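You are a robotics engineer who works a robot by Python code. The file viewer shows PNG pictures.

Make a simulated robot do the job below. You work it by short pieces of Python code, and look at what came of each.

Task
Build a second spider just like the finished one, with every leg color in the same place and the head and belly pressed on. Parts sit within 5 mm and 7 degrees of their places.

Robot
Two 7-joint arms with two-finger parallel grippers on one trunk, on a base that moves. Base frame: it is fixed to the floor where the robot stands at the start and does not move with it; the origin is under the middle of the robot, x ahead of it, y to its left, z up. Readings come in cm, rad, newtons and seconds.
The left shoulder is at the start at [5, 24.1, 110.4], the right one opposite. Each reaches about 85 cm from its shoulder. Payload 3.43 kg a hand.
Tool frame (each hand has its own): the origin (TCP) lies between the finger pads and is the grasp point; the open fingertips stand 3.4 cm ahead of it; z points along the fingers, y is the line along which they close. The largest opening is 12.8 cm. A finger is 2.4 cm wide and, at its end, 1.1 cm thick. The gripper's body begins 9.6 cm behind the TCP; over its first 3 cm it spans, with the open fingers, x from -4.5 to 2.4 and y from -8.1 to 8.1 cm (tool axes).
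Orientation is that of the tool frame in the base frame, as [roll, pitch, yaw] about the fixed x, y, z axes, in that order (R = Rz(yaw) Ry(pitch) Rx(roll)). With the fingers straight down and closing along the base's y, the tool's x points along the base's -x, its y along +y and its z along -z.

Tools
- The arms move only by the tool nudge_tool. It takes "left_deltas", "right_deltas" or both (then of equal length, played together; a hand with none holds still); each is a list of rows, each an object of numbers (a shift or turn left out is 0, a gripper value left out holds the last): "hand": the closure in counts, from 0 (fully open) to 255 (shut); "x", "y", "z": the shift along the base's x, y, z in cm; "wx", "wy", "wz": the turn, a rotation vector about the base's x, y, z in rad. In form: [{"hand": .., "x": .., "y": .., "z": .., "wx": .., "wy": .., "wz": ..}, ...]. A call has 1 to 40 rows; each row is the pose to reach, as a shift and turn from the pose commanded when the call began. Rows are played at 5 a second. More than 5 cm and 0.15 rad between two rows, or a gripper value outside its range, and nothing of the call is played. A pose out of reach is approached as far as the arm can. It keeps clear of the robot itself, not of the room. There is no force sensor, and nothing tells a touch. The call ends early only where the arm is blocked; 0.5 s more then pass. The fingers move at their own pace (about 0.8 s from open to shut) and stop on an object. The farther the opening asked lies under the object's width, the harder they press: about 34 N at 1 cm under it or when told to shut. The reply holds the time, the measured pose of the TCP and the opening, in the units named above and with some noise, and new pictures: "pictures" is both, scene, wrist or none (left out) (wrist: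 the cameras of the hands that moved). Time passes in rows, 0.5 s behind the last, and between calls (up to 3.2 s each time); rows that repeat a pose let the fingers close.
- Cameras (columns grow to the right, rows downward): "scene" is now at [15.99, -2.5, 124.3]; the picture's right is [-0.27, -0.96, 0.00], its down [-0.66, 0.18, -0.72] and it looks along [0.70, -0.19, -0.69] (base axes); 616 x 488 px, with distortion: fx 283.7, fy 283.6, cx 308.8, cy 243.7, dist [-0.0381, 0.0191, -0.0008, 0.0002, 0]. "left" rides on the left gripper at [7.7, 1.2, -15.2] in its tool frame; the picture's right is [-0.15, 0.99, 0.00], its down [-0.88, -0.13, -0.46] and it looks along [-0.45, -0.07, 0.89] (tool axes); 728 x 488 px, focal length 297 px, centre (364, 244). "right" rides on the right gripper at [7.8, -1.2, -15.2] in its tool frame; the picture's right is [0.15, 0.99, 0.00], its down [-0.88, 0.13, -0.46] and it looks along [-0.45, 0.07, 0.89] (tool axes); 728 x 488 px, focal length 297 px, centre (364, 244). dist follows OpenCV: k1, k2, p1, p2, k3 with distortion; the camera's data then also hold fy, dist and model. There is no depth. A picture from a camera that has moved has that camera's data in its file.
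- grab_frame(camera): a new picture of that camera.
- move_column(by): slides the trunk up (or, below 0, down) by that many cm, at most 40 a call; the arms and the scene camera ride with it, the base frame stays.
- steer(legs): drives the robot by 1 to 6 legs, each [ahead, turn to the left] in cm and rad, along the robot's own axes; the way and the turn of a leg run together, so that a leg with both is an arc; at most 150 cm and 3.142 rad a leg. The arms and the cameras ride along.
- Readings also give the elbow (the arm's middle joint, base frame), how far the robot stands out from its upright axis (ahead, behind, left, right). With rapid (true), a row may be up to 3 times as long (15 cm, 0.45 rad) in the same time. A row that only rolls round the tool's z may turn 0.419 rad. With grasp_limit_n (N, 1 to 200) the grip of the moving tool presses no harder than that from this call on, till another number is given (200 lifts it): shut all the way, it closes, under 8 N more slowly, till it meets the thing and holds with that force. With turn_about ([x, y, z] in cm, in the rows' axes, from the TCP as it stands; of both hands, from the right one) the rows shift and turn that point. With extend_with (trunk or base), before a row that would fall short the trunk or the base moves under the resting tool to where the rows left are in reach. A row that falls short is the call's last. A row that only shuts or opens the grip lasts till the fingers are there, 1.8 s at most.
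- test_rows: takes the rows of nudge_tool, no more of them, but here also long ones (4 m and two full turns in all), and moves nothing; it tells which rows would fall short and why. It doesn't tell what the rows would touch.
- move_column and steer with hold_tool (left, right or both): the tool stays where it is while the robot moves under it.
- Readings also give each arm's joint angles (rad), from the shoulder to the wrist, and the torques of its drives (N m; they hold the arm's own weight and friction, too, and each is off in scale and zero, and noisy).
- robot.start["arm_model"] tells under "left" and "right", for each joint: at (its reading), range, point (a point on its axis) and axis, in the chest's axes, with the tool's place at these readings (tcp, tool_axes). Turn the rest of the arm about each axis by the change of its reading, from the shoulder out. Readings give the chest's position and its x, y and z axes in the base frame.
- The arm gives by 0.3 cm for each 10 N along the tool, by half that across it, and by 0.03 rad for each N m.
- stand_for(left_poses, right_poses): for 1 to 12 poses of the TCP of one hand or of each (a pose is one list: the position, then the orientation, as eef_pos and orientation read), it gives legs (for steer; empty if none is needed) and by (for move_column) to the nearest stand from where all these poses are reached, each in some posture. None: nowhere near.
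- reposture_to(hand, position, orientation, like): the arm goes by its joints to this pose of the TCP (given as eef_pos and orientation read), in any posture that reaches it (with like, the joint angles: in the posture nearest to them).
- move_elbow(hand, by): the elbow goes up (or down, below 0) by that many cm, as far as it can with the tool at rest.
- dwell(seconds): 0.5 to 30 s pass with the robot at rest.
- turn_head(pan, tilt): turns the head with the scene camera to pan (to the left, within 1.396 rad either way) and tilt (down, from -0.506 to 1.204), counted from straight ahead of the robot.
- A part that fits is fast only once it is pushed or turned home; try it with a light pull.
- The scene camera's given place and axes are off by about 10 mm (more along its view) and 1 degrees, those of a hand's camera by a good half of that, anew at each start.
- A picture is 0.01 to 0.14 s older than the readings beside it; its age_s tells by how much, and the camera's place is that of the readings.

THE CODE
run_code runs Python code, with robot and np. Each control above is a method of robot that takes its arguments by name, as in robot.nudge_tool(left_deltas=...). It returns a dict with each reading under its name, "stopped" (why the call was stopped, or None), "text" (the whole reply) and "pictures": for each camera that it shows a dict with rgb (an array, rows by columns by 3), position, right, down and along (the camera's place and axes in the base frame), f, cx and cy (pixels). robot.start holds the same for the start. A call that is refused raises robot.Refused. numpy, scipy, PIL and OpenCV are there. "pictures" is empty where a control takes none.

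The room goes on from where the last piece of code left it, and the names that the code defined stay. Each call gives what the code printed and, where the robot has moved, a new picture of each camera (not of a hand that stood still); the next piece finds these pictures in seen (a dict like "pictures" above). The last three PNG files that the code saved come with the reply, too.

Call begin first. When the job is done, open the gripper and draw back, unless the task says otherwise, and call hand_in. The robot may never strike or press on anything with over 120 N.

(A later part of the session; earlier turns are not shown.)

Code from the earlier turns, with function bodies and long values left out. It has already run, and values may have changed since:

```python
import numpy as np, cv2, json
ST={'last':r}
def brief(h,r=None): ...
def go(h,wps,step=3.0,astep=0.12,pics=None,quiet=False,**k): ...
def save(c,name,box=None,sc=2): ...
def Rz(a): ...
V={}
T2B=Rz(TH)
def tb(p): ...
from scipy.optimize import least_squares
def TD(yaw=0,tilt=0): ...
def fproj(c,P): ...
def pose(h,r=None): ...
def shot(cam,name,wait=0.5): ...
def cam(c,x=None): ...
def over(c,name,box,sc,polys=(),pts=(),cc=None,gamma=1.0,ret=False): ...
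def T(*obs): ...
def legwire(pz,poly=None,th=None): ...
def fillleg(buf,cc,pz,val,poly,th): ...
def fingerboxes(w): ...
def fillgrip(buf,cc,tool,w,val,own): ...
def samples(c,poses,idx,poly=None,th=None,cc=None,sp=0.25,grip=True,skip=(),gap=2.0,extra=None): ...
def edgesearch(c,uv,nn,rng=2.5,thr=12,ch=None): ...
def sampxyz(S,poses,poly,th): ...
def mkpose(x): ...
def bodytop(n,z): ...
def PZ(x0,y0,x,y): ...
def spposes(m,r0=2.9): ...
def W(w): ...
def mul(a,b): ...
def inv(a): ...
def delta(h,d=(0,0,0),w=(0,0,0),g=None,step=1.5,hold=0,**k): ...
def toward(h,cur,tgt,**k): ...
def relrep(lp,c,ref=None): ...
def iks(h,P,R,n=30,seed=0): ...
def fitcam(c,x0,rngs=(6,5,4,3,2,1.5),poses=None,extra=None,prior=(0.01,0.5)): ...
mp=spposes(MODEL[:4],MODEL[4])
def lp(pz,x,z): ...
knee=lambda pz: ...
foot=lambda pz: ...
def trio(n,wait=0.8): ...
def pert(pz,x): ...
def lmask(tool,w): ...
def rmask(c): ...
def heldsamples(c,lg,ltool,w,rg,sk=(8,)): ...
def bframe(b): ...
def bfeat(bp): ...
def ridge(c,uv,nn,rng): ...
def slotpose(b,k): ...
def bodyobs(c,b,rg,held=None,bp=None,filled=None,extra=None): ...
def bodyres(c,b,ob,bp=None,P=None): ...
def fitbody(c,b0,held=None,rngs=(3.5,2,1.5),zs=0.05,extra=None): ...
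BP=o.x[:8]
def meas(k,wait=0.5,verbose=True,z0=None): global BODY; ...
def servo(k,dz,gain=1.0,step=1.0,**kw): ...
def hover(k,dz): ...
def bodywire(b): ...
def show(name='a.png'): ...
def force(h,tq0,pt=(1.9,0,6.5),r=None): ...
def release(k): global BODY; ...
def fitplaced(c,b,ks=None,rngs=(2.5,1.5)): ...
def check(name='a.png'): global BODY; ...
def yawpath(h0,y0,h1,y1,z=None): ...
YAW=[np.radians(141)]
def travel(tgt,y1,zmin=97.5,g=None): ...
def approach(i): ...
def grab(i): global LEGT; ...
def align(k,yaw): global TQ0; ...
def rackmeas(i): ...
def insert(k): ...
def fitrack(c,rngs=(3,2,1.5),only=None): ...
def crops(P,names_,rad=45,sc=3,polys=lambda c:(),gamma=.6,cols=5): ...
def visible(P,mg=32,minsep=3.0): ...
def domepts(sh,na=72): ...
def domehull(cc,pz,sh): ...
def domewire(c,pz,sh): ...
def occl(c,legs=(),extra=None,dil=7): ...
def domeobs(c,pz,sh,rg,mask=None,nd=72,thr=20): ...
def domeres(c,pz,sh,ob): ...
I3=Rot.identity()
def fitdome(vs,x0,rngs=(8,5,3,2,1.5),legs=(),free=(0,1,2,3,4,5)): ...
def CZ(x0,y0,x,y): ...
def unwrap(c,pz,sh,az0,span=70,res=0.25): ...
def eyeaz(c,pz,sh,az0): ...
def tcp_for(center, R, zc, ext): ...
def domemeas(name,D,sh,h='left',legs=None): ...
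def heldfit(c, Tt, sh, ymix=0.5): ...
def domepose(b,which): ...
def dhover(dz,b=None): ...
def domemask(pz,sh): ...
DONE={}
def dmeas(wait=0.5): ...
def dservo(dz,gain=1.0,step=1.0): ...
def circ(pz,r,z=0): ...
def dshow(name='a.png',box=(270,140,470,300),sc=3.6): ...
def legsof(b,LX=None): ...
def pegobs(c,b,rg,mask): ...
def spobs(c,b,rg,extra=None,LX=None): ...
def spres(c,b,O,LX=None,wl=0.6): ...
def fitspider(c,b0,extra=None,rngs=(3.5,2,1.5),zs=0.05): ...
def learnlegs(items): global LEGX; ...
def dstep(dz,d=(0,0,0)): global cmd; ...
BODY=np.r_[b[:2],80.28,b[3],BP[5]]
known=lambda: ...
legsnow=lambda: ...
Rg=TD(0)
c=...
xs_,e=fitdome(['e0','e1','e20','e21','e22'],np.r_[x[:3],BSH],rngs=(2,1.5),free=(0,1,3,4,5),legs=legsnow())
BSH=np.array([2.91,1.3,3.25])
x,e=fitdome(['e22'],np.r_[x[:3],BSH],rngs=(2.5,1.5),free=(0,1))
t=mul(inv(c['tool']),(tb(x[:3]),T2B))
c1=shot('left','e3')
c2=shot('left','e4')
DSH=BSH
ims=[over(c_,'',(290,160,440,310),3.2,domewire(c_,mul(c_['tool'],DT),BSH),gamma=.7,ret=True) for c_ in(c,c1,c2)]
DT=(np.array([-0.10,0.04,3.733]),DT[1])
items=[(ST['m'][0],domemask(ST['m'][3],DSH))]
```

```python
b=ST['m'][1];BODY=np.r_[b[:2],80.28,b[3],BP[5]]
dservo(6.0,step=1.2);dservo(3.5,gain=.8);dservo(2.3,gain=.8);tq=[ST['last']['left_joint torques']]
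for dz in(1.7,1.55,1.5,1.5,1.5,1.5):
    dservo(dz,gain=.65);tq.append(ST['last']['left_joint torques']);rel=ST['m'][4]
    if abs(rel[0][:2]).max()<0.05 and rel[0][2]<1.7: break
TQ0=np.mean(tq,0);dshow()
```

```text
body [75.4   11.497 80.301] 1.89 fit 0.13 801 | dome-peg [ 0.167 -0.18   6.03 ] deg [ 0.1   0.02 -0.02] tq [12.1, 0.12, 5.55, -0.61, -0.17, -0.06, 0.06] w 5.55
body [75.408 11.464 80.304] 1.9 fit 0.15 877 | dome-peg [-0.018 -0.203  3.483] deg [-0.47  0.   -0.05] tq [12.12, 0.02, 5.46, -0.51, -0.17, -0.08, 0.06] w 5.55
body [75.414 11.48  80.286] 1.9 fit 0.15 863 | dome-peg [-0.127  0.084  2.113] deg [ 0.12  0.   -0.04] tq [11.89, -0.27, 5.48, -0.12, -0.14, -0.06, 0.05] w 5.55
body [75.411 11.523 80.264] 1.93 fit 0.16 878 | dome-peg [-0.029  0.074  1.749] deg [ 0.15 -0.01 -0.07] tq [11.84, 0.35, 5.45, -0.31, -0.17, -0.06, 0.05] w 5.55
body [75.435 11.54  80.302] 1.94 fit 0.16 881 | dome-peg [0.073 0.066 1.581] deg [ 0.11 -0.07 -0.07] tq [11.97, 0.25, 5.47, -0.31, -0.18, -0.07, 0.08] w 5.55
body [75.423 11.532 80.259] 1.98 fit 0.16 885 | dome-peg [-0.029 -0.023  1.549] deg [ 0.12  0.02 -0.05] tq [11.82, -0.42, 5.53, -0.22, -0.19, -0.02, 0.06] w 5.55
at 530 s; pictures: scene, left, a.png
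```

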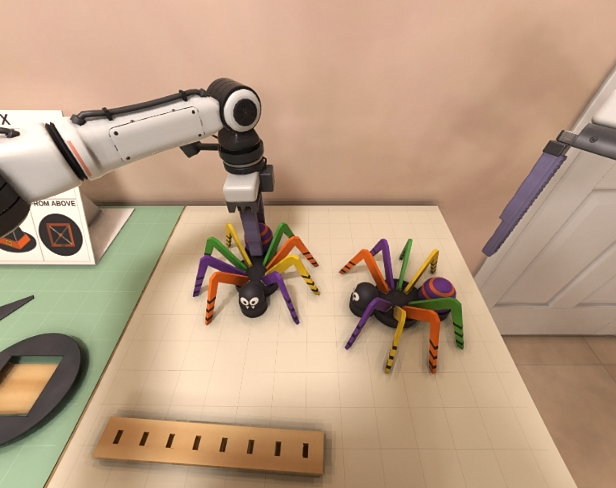

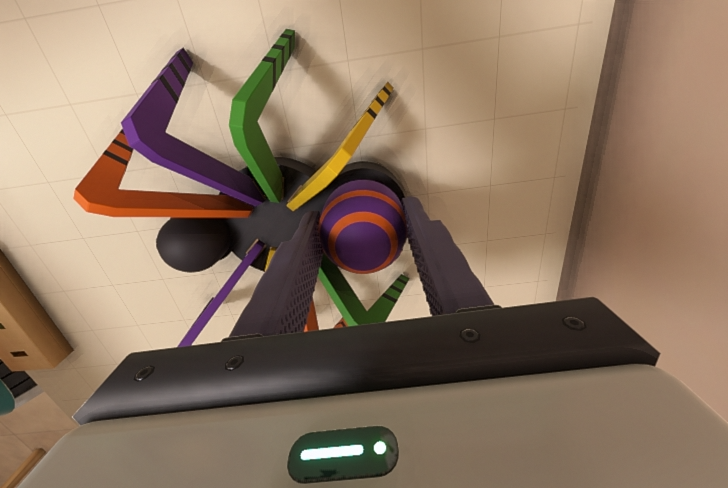

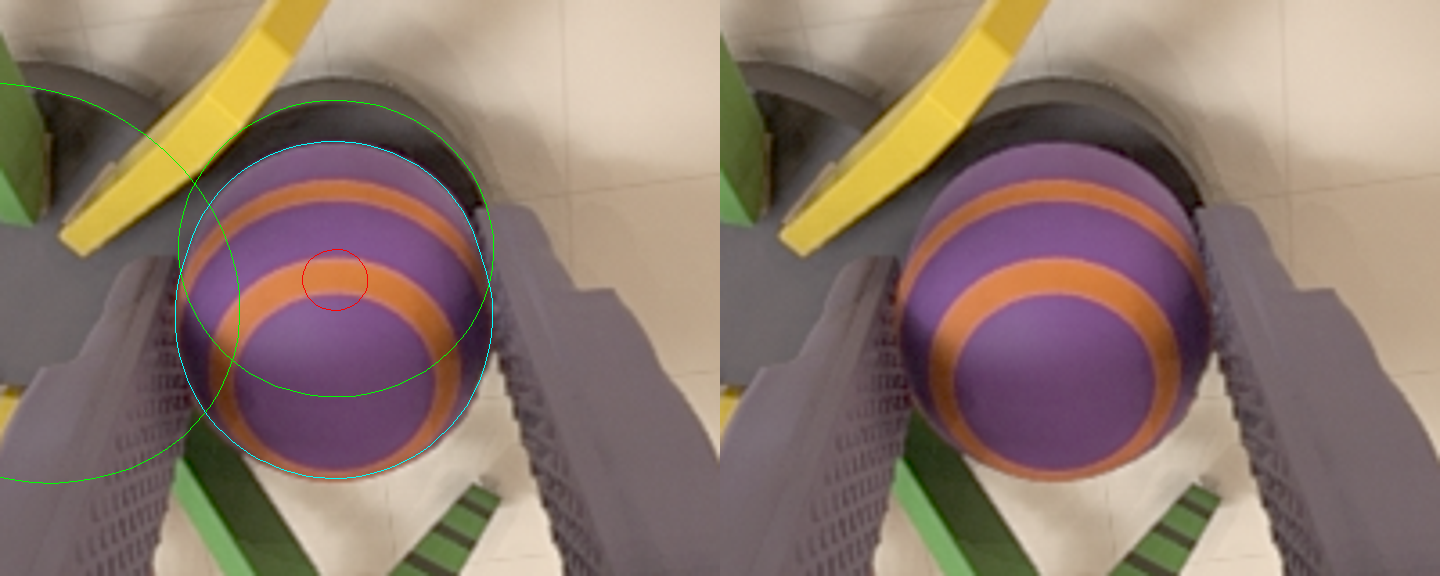

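```python
cmd=ST['m'][4][0][2]
for dz in(0.5,0.3,0.3,0.25,0.2,0.15):
    F=dstep(dz)
    if F[2]>4: break
if ST['m'][4][0][2]<0.2:
    for dz in(0.25,0.25,0.25,0.2):
        F=dstep(dz);print('   held',heldfit(ST['m'][0],DT,DSH)[0])
dshow()
```

```text
body [75.417 11.48  80.235] 1.94 fit 0.16 920 | dome-peg [0.018 0.022 0.961] deg [ 0.07  0.07 -0.11] tq [12.45, 0.84, 5.53, -0.64, -0.55, 0.08, 0.05] w 5.55
   cmd 1.05 F [-1.4 -0.7 -0.3]
body [75.411 11.512 80.244] 2.0 fit 0.16 933 | dome-peg [ 0.015 -0.014  0.729] deg [ 0.13 -0.02 -0.09] tq [12.25, -0.89, 5.42, -0.19, -0.17, -0.03, 0.08] w 5.55
   cmd 0.75 F [ 0.   0.3 -0.3]
body [75.38  11.512 80.247] 2.01 fit 0.15 938 | dome-peg [ 0.009 -0.019  0.329] deg [ 0.16  0.04 -0.1 ] tq [11.92, -0.14, 5.59, 0.02, -0.17, -0.01, 0.06] w 5.55
   cmd 0.45 F [-0.   0.2 -0.1]
body [75.502 11.504 80.3  ] 2.16 fit 0.17 934 | dome-peg [0.027 0.026 0.164] deg [ 0.1  -0.04 -0.25] tq [11.99, 0.41, 5.42, -0.19, -0.27, 0.08, 0.05] w 5.55
   cmd 0.2 F [-0.6  0.   0.3]
body [75.461 11.533 80.282] 2.07 fit 0.17 935 | dome-peg [-0.016  0.012  0.103] deg [-0.08  0.09 -0.23] tq [10.94, -0.07, 4.79, 0.08, -0.33, 0.13, 0.11] w 5.55
   cmd -0.0 F [-0.7  0.3  2.5]
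body [75.443 11.523 80.3  ] 2.07 fit 0.15 931 | dome-peg [-0.017  0.013  0.092] deg [-0.01  0.12 -0.23] tq [10.3, -1.26, 4.8, 0.55, 0.02, 0.7, 0.1] w 5.55
   cmd -0.15 F [-1.1  2.7  4.3]
body [75.607 11.496 80.375] 2.07 fit 0.18 933 | dome-peg [-0.01   0.011  0.115] deg [-0.08 -0.04 -0.25] tq [8.47, -0.87, 3.34, -0.11, -0.32, 0.6, 0.07] w 5.55
   cmd -0.4 F [-1.9  1.6  8.4]
   held [-0.099  0.045  3.733]
body [75.569 11.492 80.333] 2.07 fit 0.16 927 | dome-peg [-0.015  0.01   0.105] deg [-0.1   0.01 -0.25] tq [6.44, -1.5, 2.25, 0.0, 0.2, 0.23, 0.02] w 5.55
   cmd -0.65 F [ 0.3  1.8 11.3]
   held [-0.1    0.045  3.733]
body [75.564 11.463 80.372] 2.06 fit 0.16 933 | dome-peg [-0.013  0.01   0.097] deg [-0.03 -0.07 -0.22] tq [5.15, -1.84, 1.73, 0.95, 0.34, 1.24, 0.18] w 5.55
   cmd -0.9 F [-1.6  4.9 15.6]
   held [-0.1    0.044  3.733]
body [75.523 11.502 80.233] 2.06 fit 0.17 937 | dome-peg [-0.006  0.002  0.088] deg [-0.06 -0.41 -0.13] tq [3.44, -2.21, 0.79, 0.7, 0.39, 1.66, 0.07] w 5.56
   cmd -1.1 F [-2.7  6.  19.8]
   held [-0.099  0.04   3.733]
at 541 s; pictures: scene, left, a.png
```

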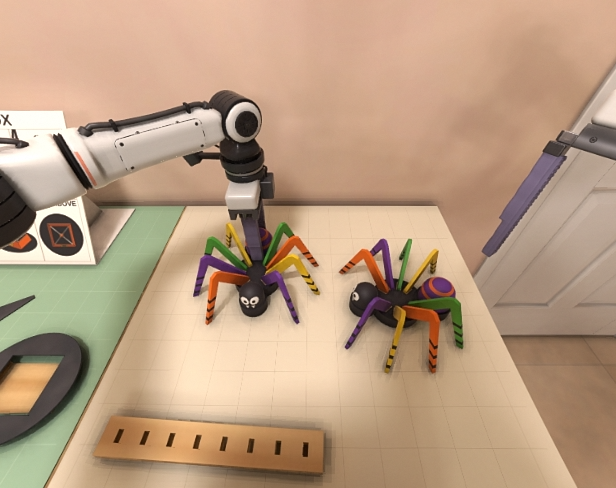

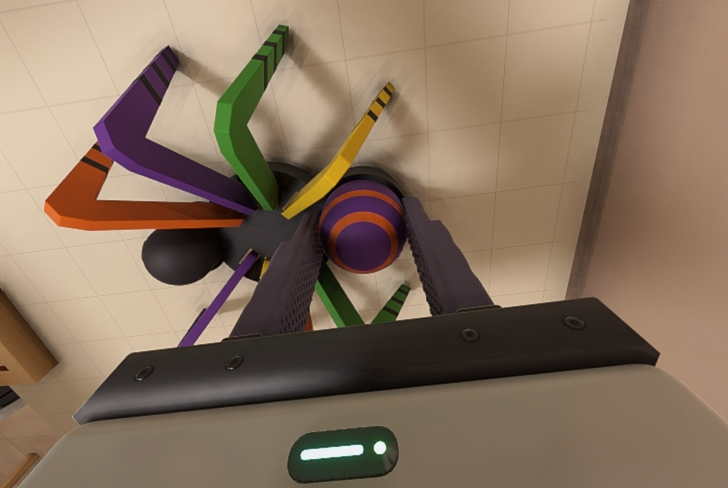

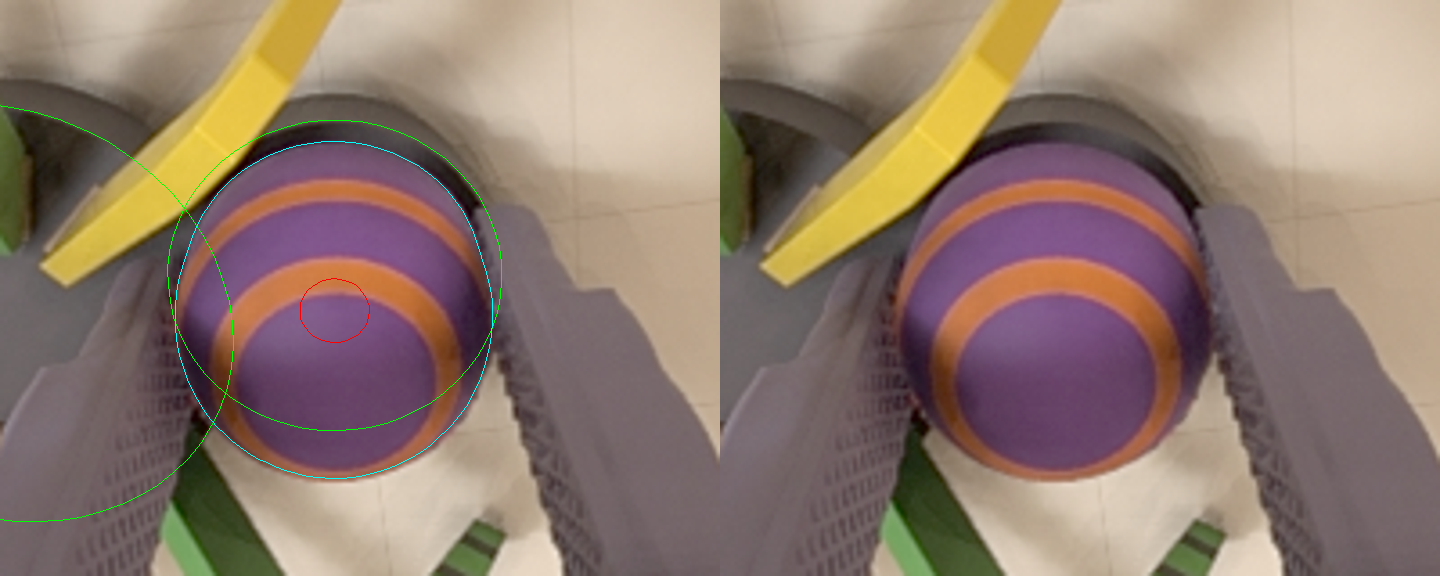

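```python
for dz in(-1.2,-0.15,-0.15):
    F=dstep(dz);print('   tool z',round(ST['m'][0]['tool'][0][2],2))
dshow()
```

```text
body [75.546 11.467 80.223] 2.16 fit 0.16 937 | dome-peg [-0.002 -0.025  0.091] deg [ 0.01 -0.3  -0.29] tq [11.9, -1.07, 5.78, 0.59, 0.09, 0.19, 0.16] w 5.56
   cmd 0.1 F [ 0.3  1.6 -0.1]
   tool z 84.05
body [75.415 11.407 80.221] 2.03 fit 0.19 935 | dome-peg [-0.011 -0.001  0.103] deg [-0.04 -0.33 -0.11] tq [12.92, -0.06, 6.1, -0.21, -0.05, -0.24, -0.03] w 5.56
   cmd 0.25 F [ 0.7 -0.3 -2.5]
   tool z 84.06
body [75.493 11.499 80.337] 2.11 fit 0.25 947 | dome-peg [-0.004 -0.034  0.15 ] deg [-0.02 -0.56 -0.22] tq [13.59, -0.22, 6.61, -0.19, 0.06, -0.26, 0.06] w 5.56
   cmd 0.4 F [ 1.1 -0.1 -4.1]
   tool z 84.22
at 545 s; pictures: scene, a.png
```

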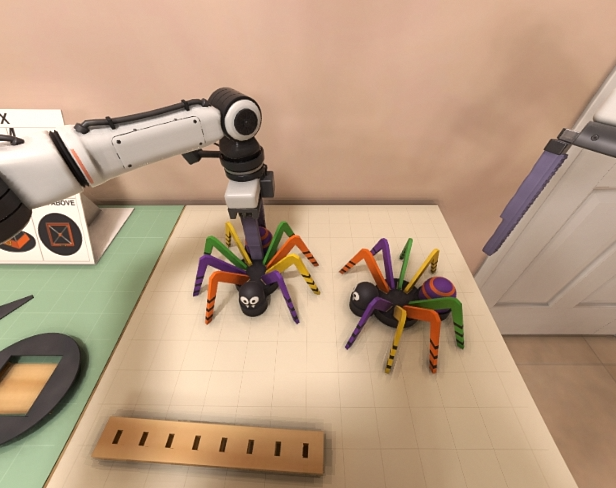

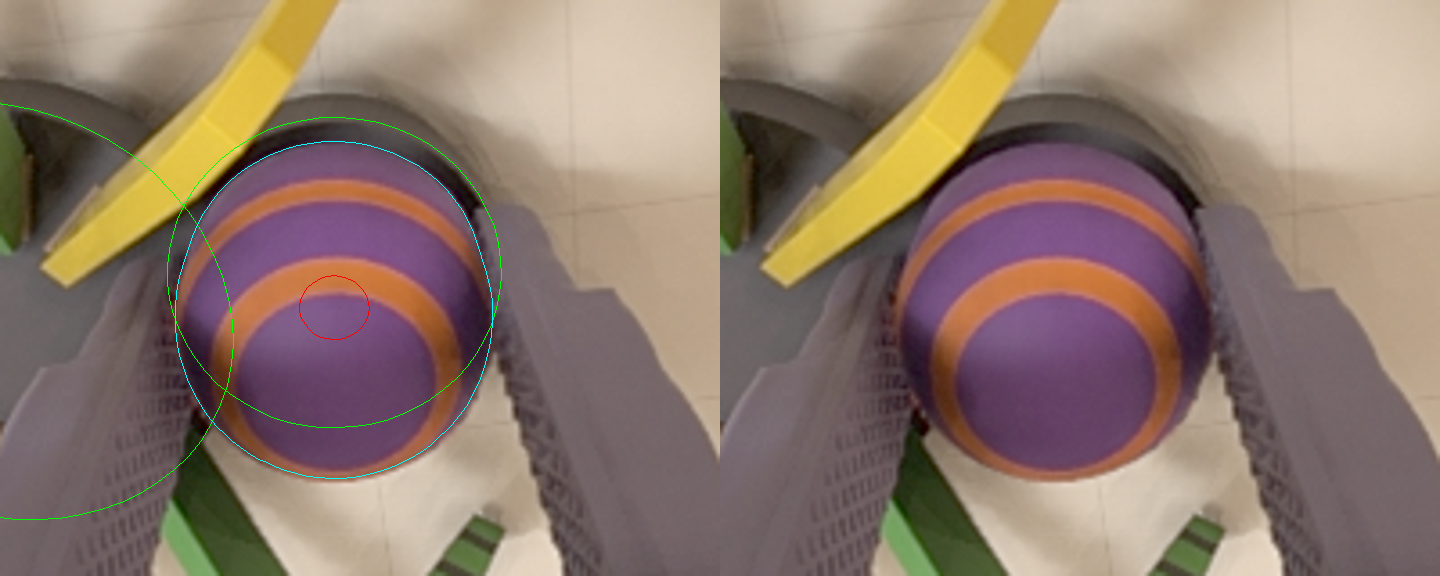

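```python
F=dstep(0.35)
b=ST['m'][1];BODY=np.r_[b[:2],80.28,b[3],BP[5]]
delta('left',g=W(6.15),hold=2);print(ST['last']['left_gripper_width'])
delta('left',(0,0,2.5),step=0.6);delta('left',(0,0,10),step=1.8)
DONE['belly']=BSH
fin=[]
for n,p,a,t_ in[('f0',[76,6,96],-88,0),('f1',[74,14,93],-88,-0.45),('f2',[79,11.5,96],0,0),('f3',[75,8,93],80,-0.45),('f4',[72,11.5,96],-160,0)]:
    a_=np.radians(a);p0=pose('left');h_=(tb(p),TD(a_,t_))
    wp=[(q,Q,W(12.8)) for q,Q,_ in yawpath((np.r_[p0[0][:2],97],p0[1]),YAW[0],(np.r_[h_[0][:2],97],TD(a_)),a_)]+[(h_[0],h_[1],None)]
    wp=[(np.r_[p0[0][:2],97],TD(YAW[0]),None)]+wp
    m=len(wp)//2;go('left',wp[:m],quiet=True,astep=.14);go('left',wp[m:],quiet=True,astep=.14);YAW[0]=a_
    fin.append((shot('left',n),None))
bs=learnlegs(fin);b=np.mean(bs,0);BODY=np.r_[b[:2],80.28,b[3],BP[5]]
ims=[]
for (c_,_),b_ in zip(fin,bs):
    uv=fproj(cam(c_),bframe(b_)[0]).astype(int);x0=int(np.clip(uv[0]-180,0,368))
    ims.append(over(c_,'',(x0,0,x0+360,330),1.33,gamma=.7,ret=True))
ims.append(ims[0]*0);save(np.vstack([np.hstack(ims[:3]),np.hstack(ims[3:])]),'a.png',sc=1)
```

```text
body [75.435 11.505 80.273] 2.09 fit 0.17 930 | dome-peg [-0.011 -0.002  0.099] deg [-0.07 -0.31 -0.14] tq [10.5, -0.11, 4.56, 0.81, 0.42, -0.62, 0.08] w 5.56
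   cmd 0.05 F [ 3.1 -0.1  1.4]
6.11
[[-0.    0.03 -0.01  0.06  0.04 -0.72]
 [ 0.01 -0.01 -0.    0.1   0.13 -0.87]
 [ 0.    0.04 -0.01  0.08  0.07 -0.17]
 [ 0.01  0.   -0.01  0.12  0.    0.13]
 [ 0.02 -0.01 -0.01  0.13 -0.11  0.6 ]
 [ 0.   -0.03  0.01  0.08 -0.07  1.43]
 [ 0.01  0.01 -0.01 -0.06 -0.1   1.03]
 [ 0.01 -0.   -0.   -0.17 -0.12 -0.65]]
[[75.358 11.496 80.271  2.057]
 [75.359 11.438 80.253  2.067]
 [75.43  11.418 80.328  2.023]
 [75.355 11.481 80.244  2.019]
 [75.376 11.401 80.264  2.043]] 0.16844950304536632
at 573 s; pictures: scene, left, a.png
```

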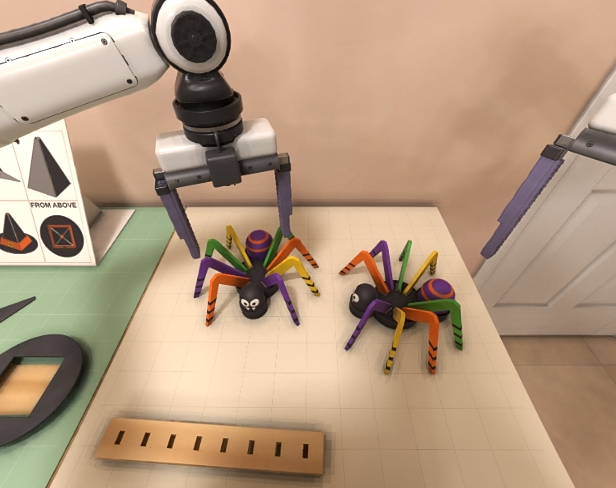

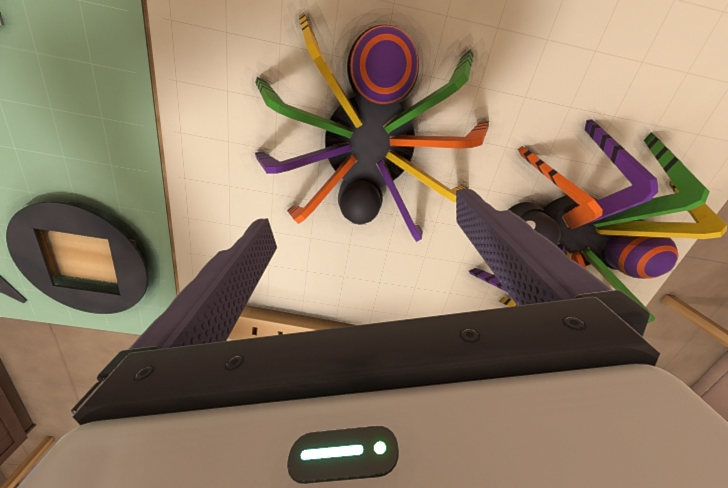

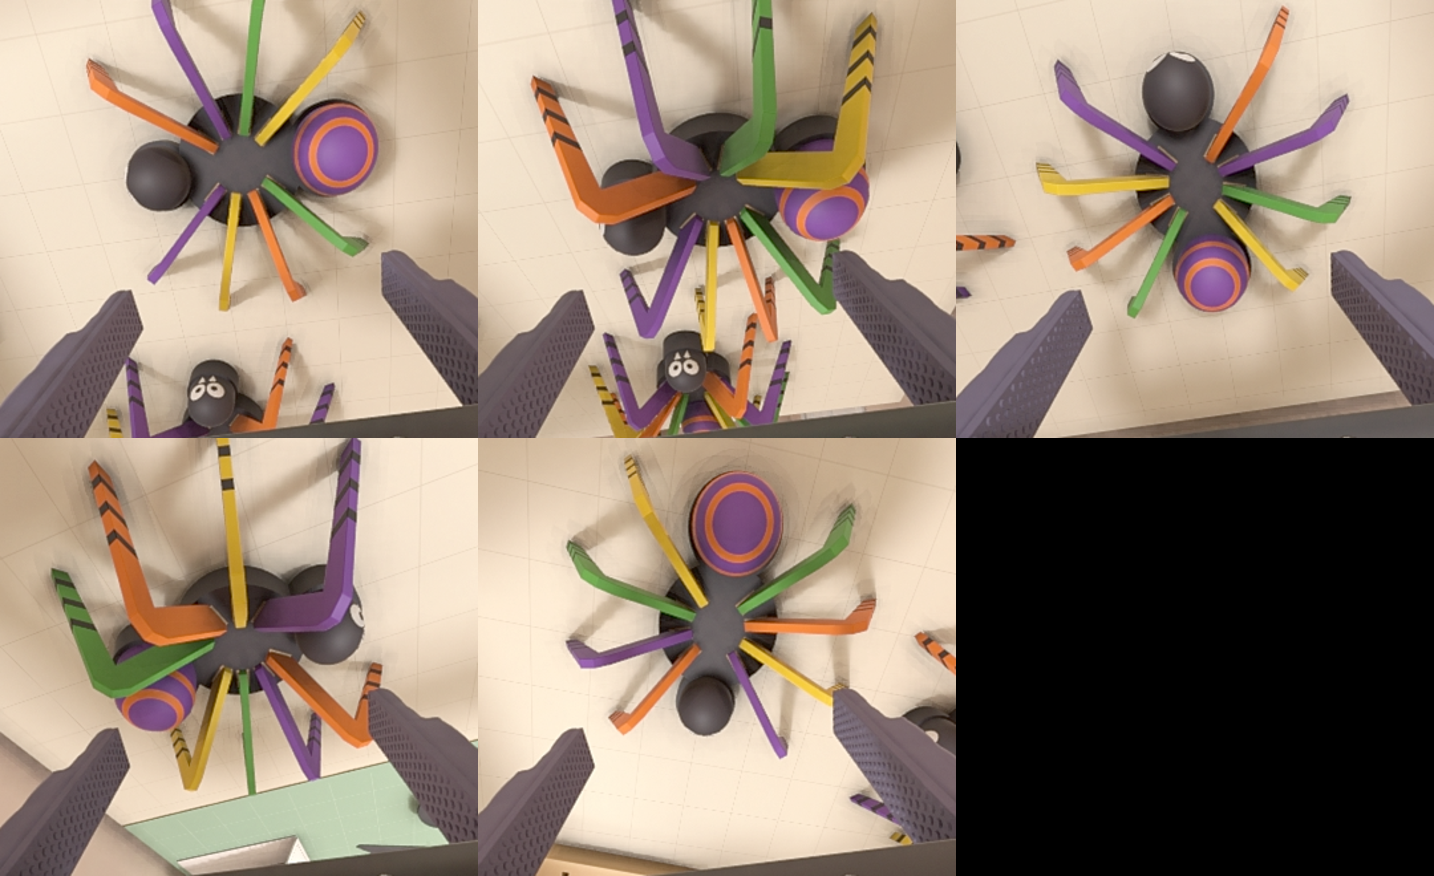

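```python
r = travel((tb([62,26,104]),TD(0)),0.0,zmin=100,g=0)
try:
    print(brief(r))
except Exception as e:
    print('brief', e)
p = robot.grab_frame(camera='scene')
from PIL import Image
pic = p['pictures']['scene']
im = Image.fromarray(pic['rgb'])
im.resize((1232,976), Image.LANCZOS).save('final_scene.png')
print(p['text'][:1500])
```

```text
brief unsupported operand type(s) for +: 'NoneType' and 'str'
taken
at 578 s; pictures: scene, left, final_scene.png
```

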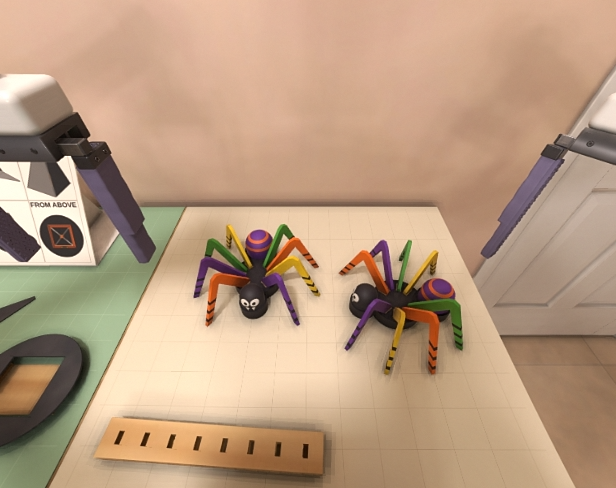

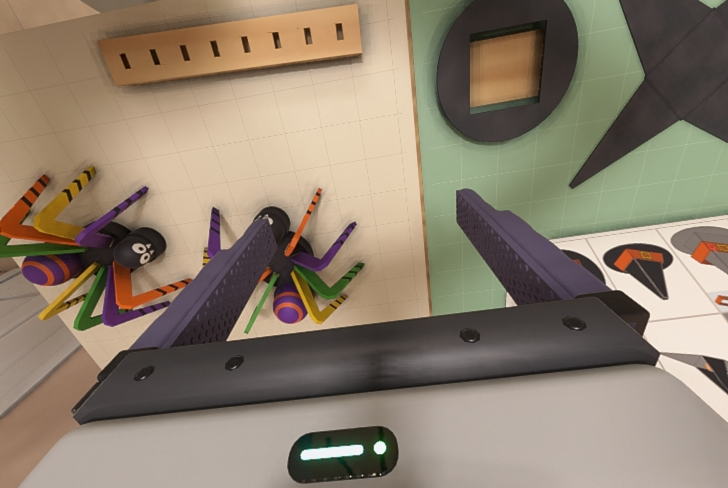

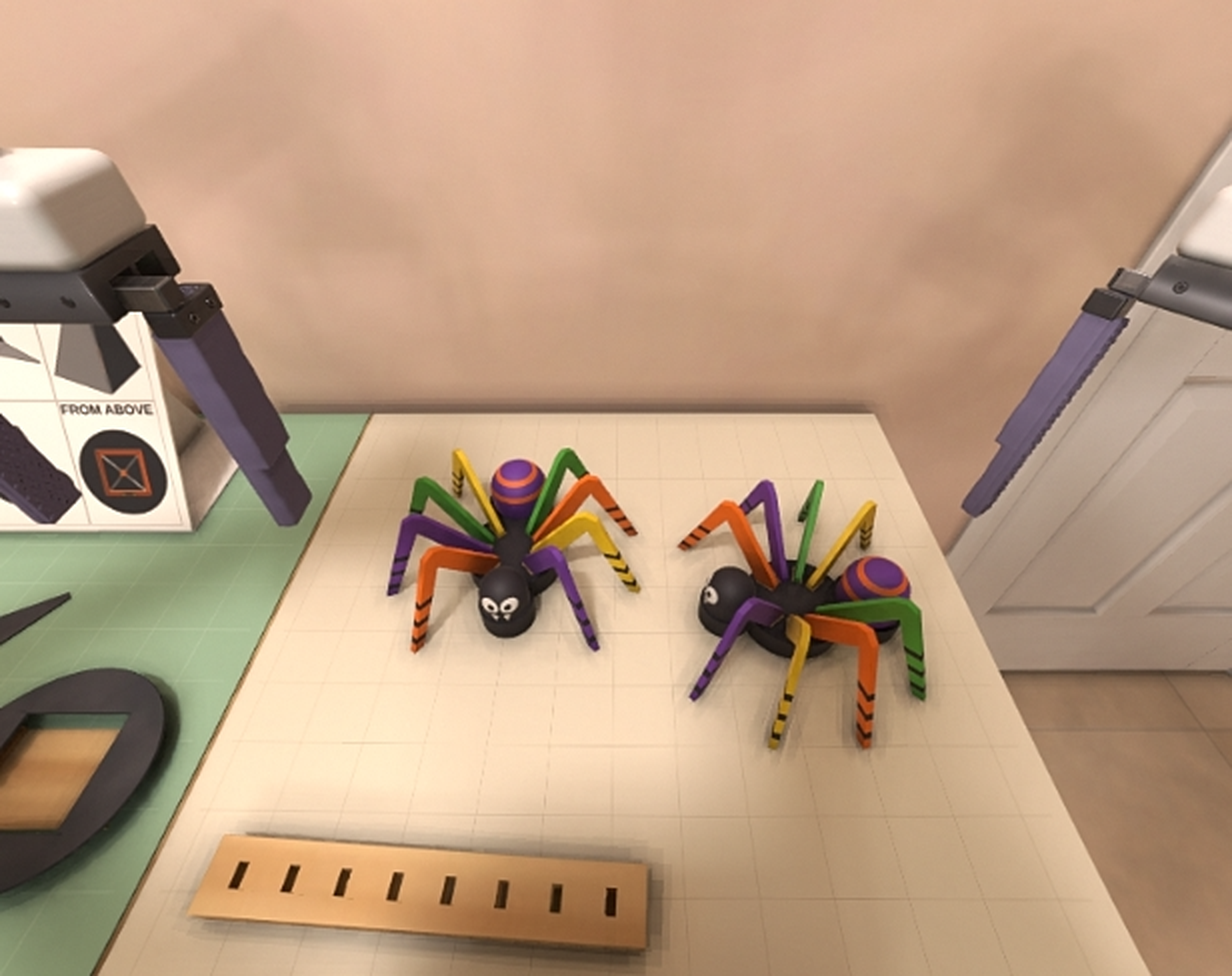

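Request:
hand_in()

```text
Handed in.
```

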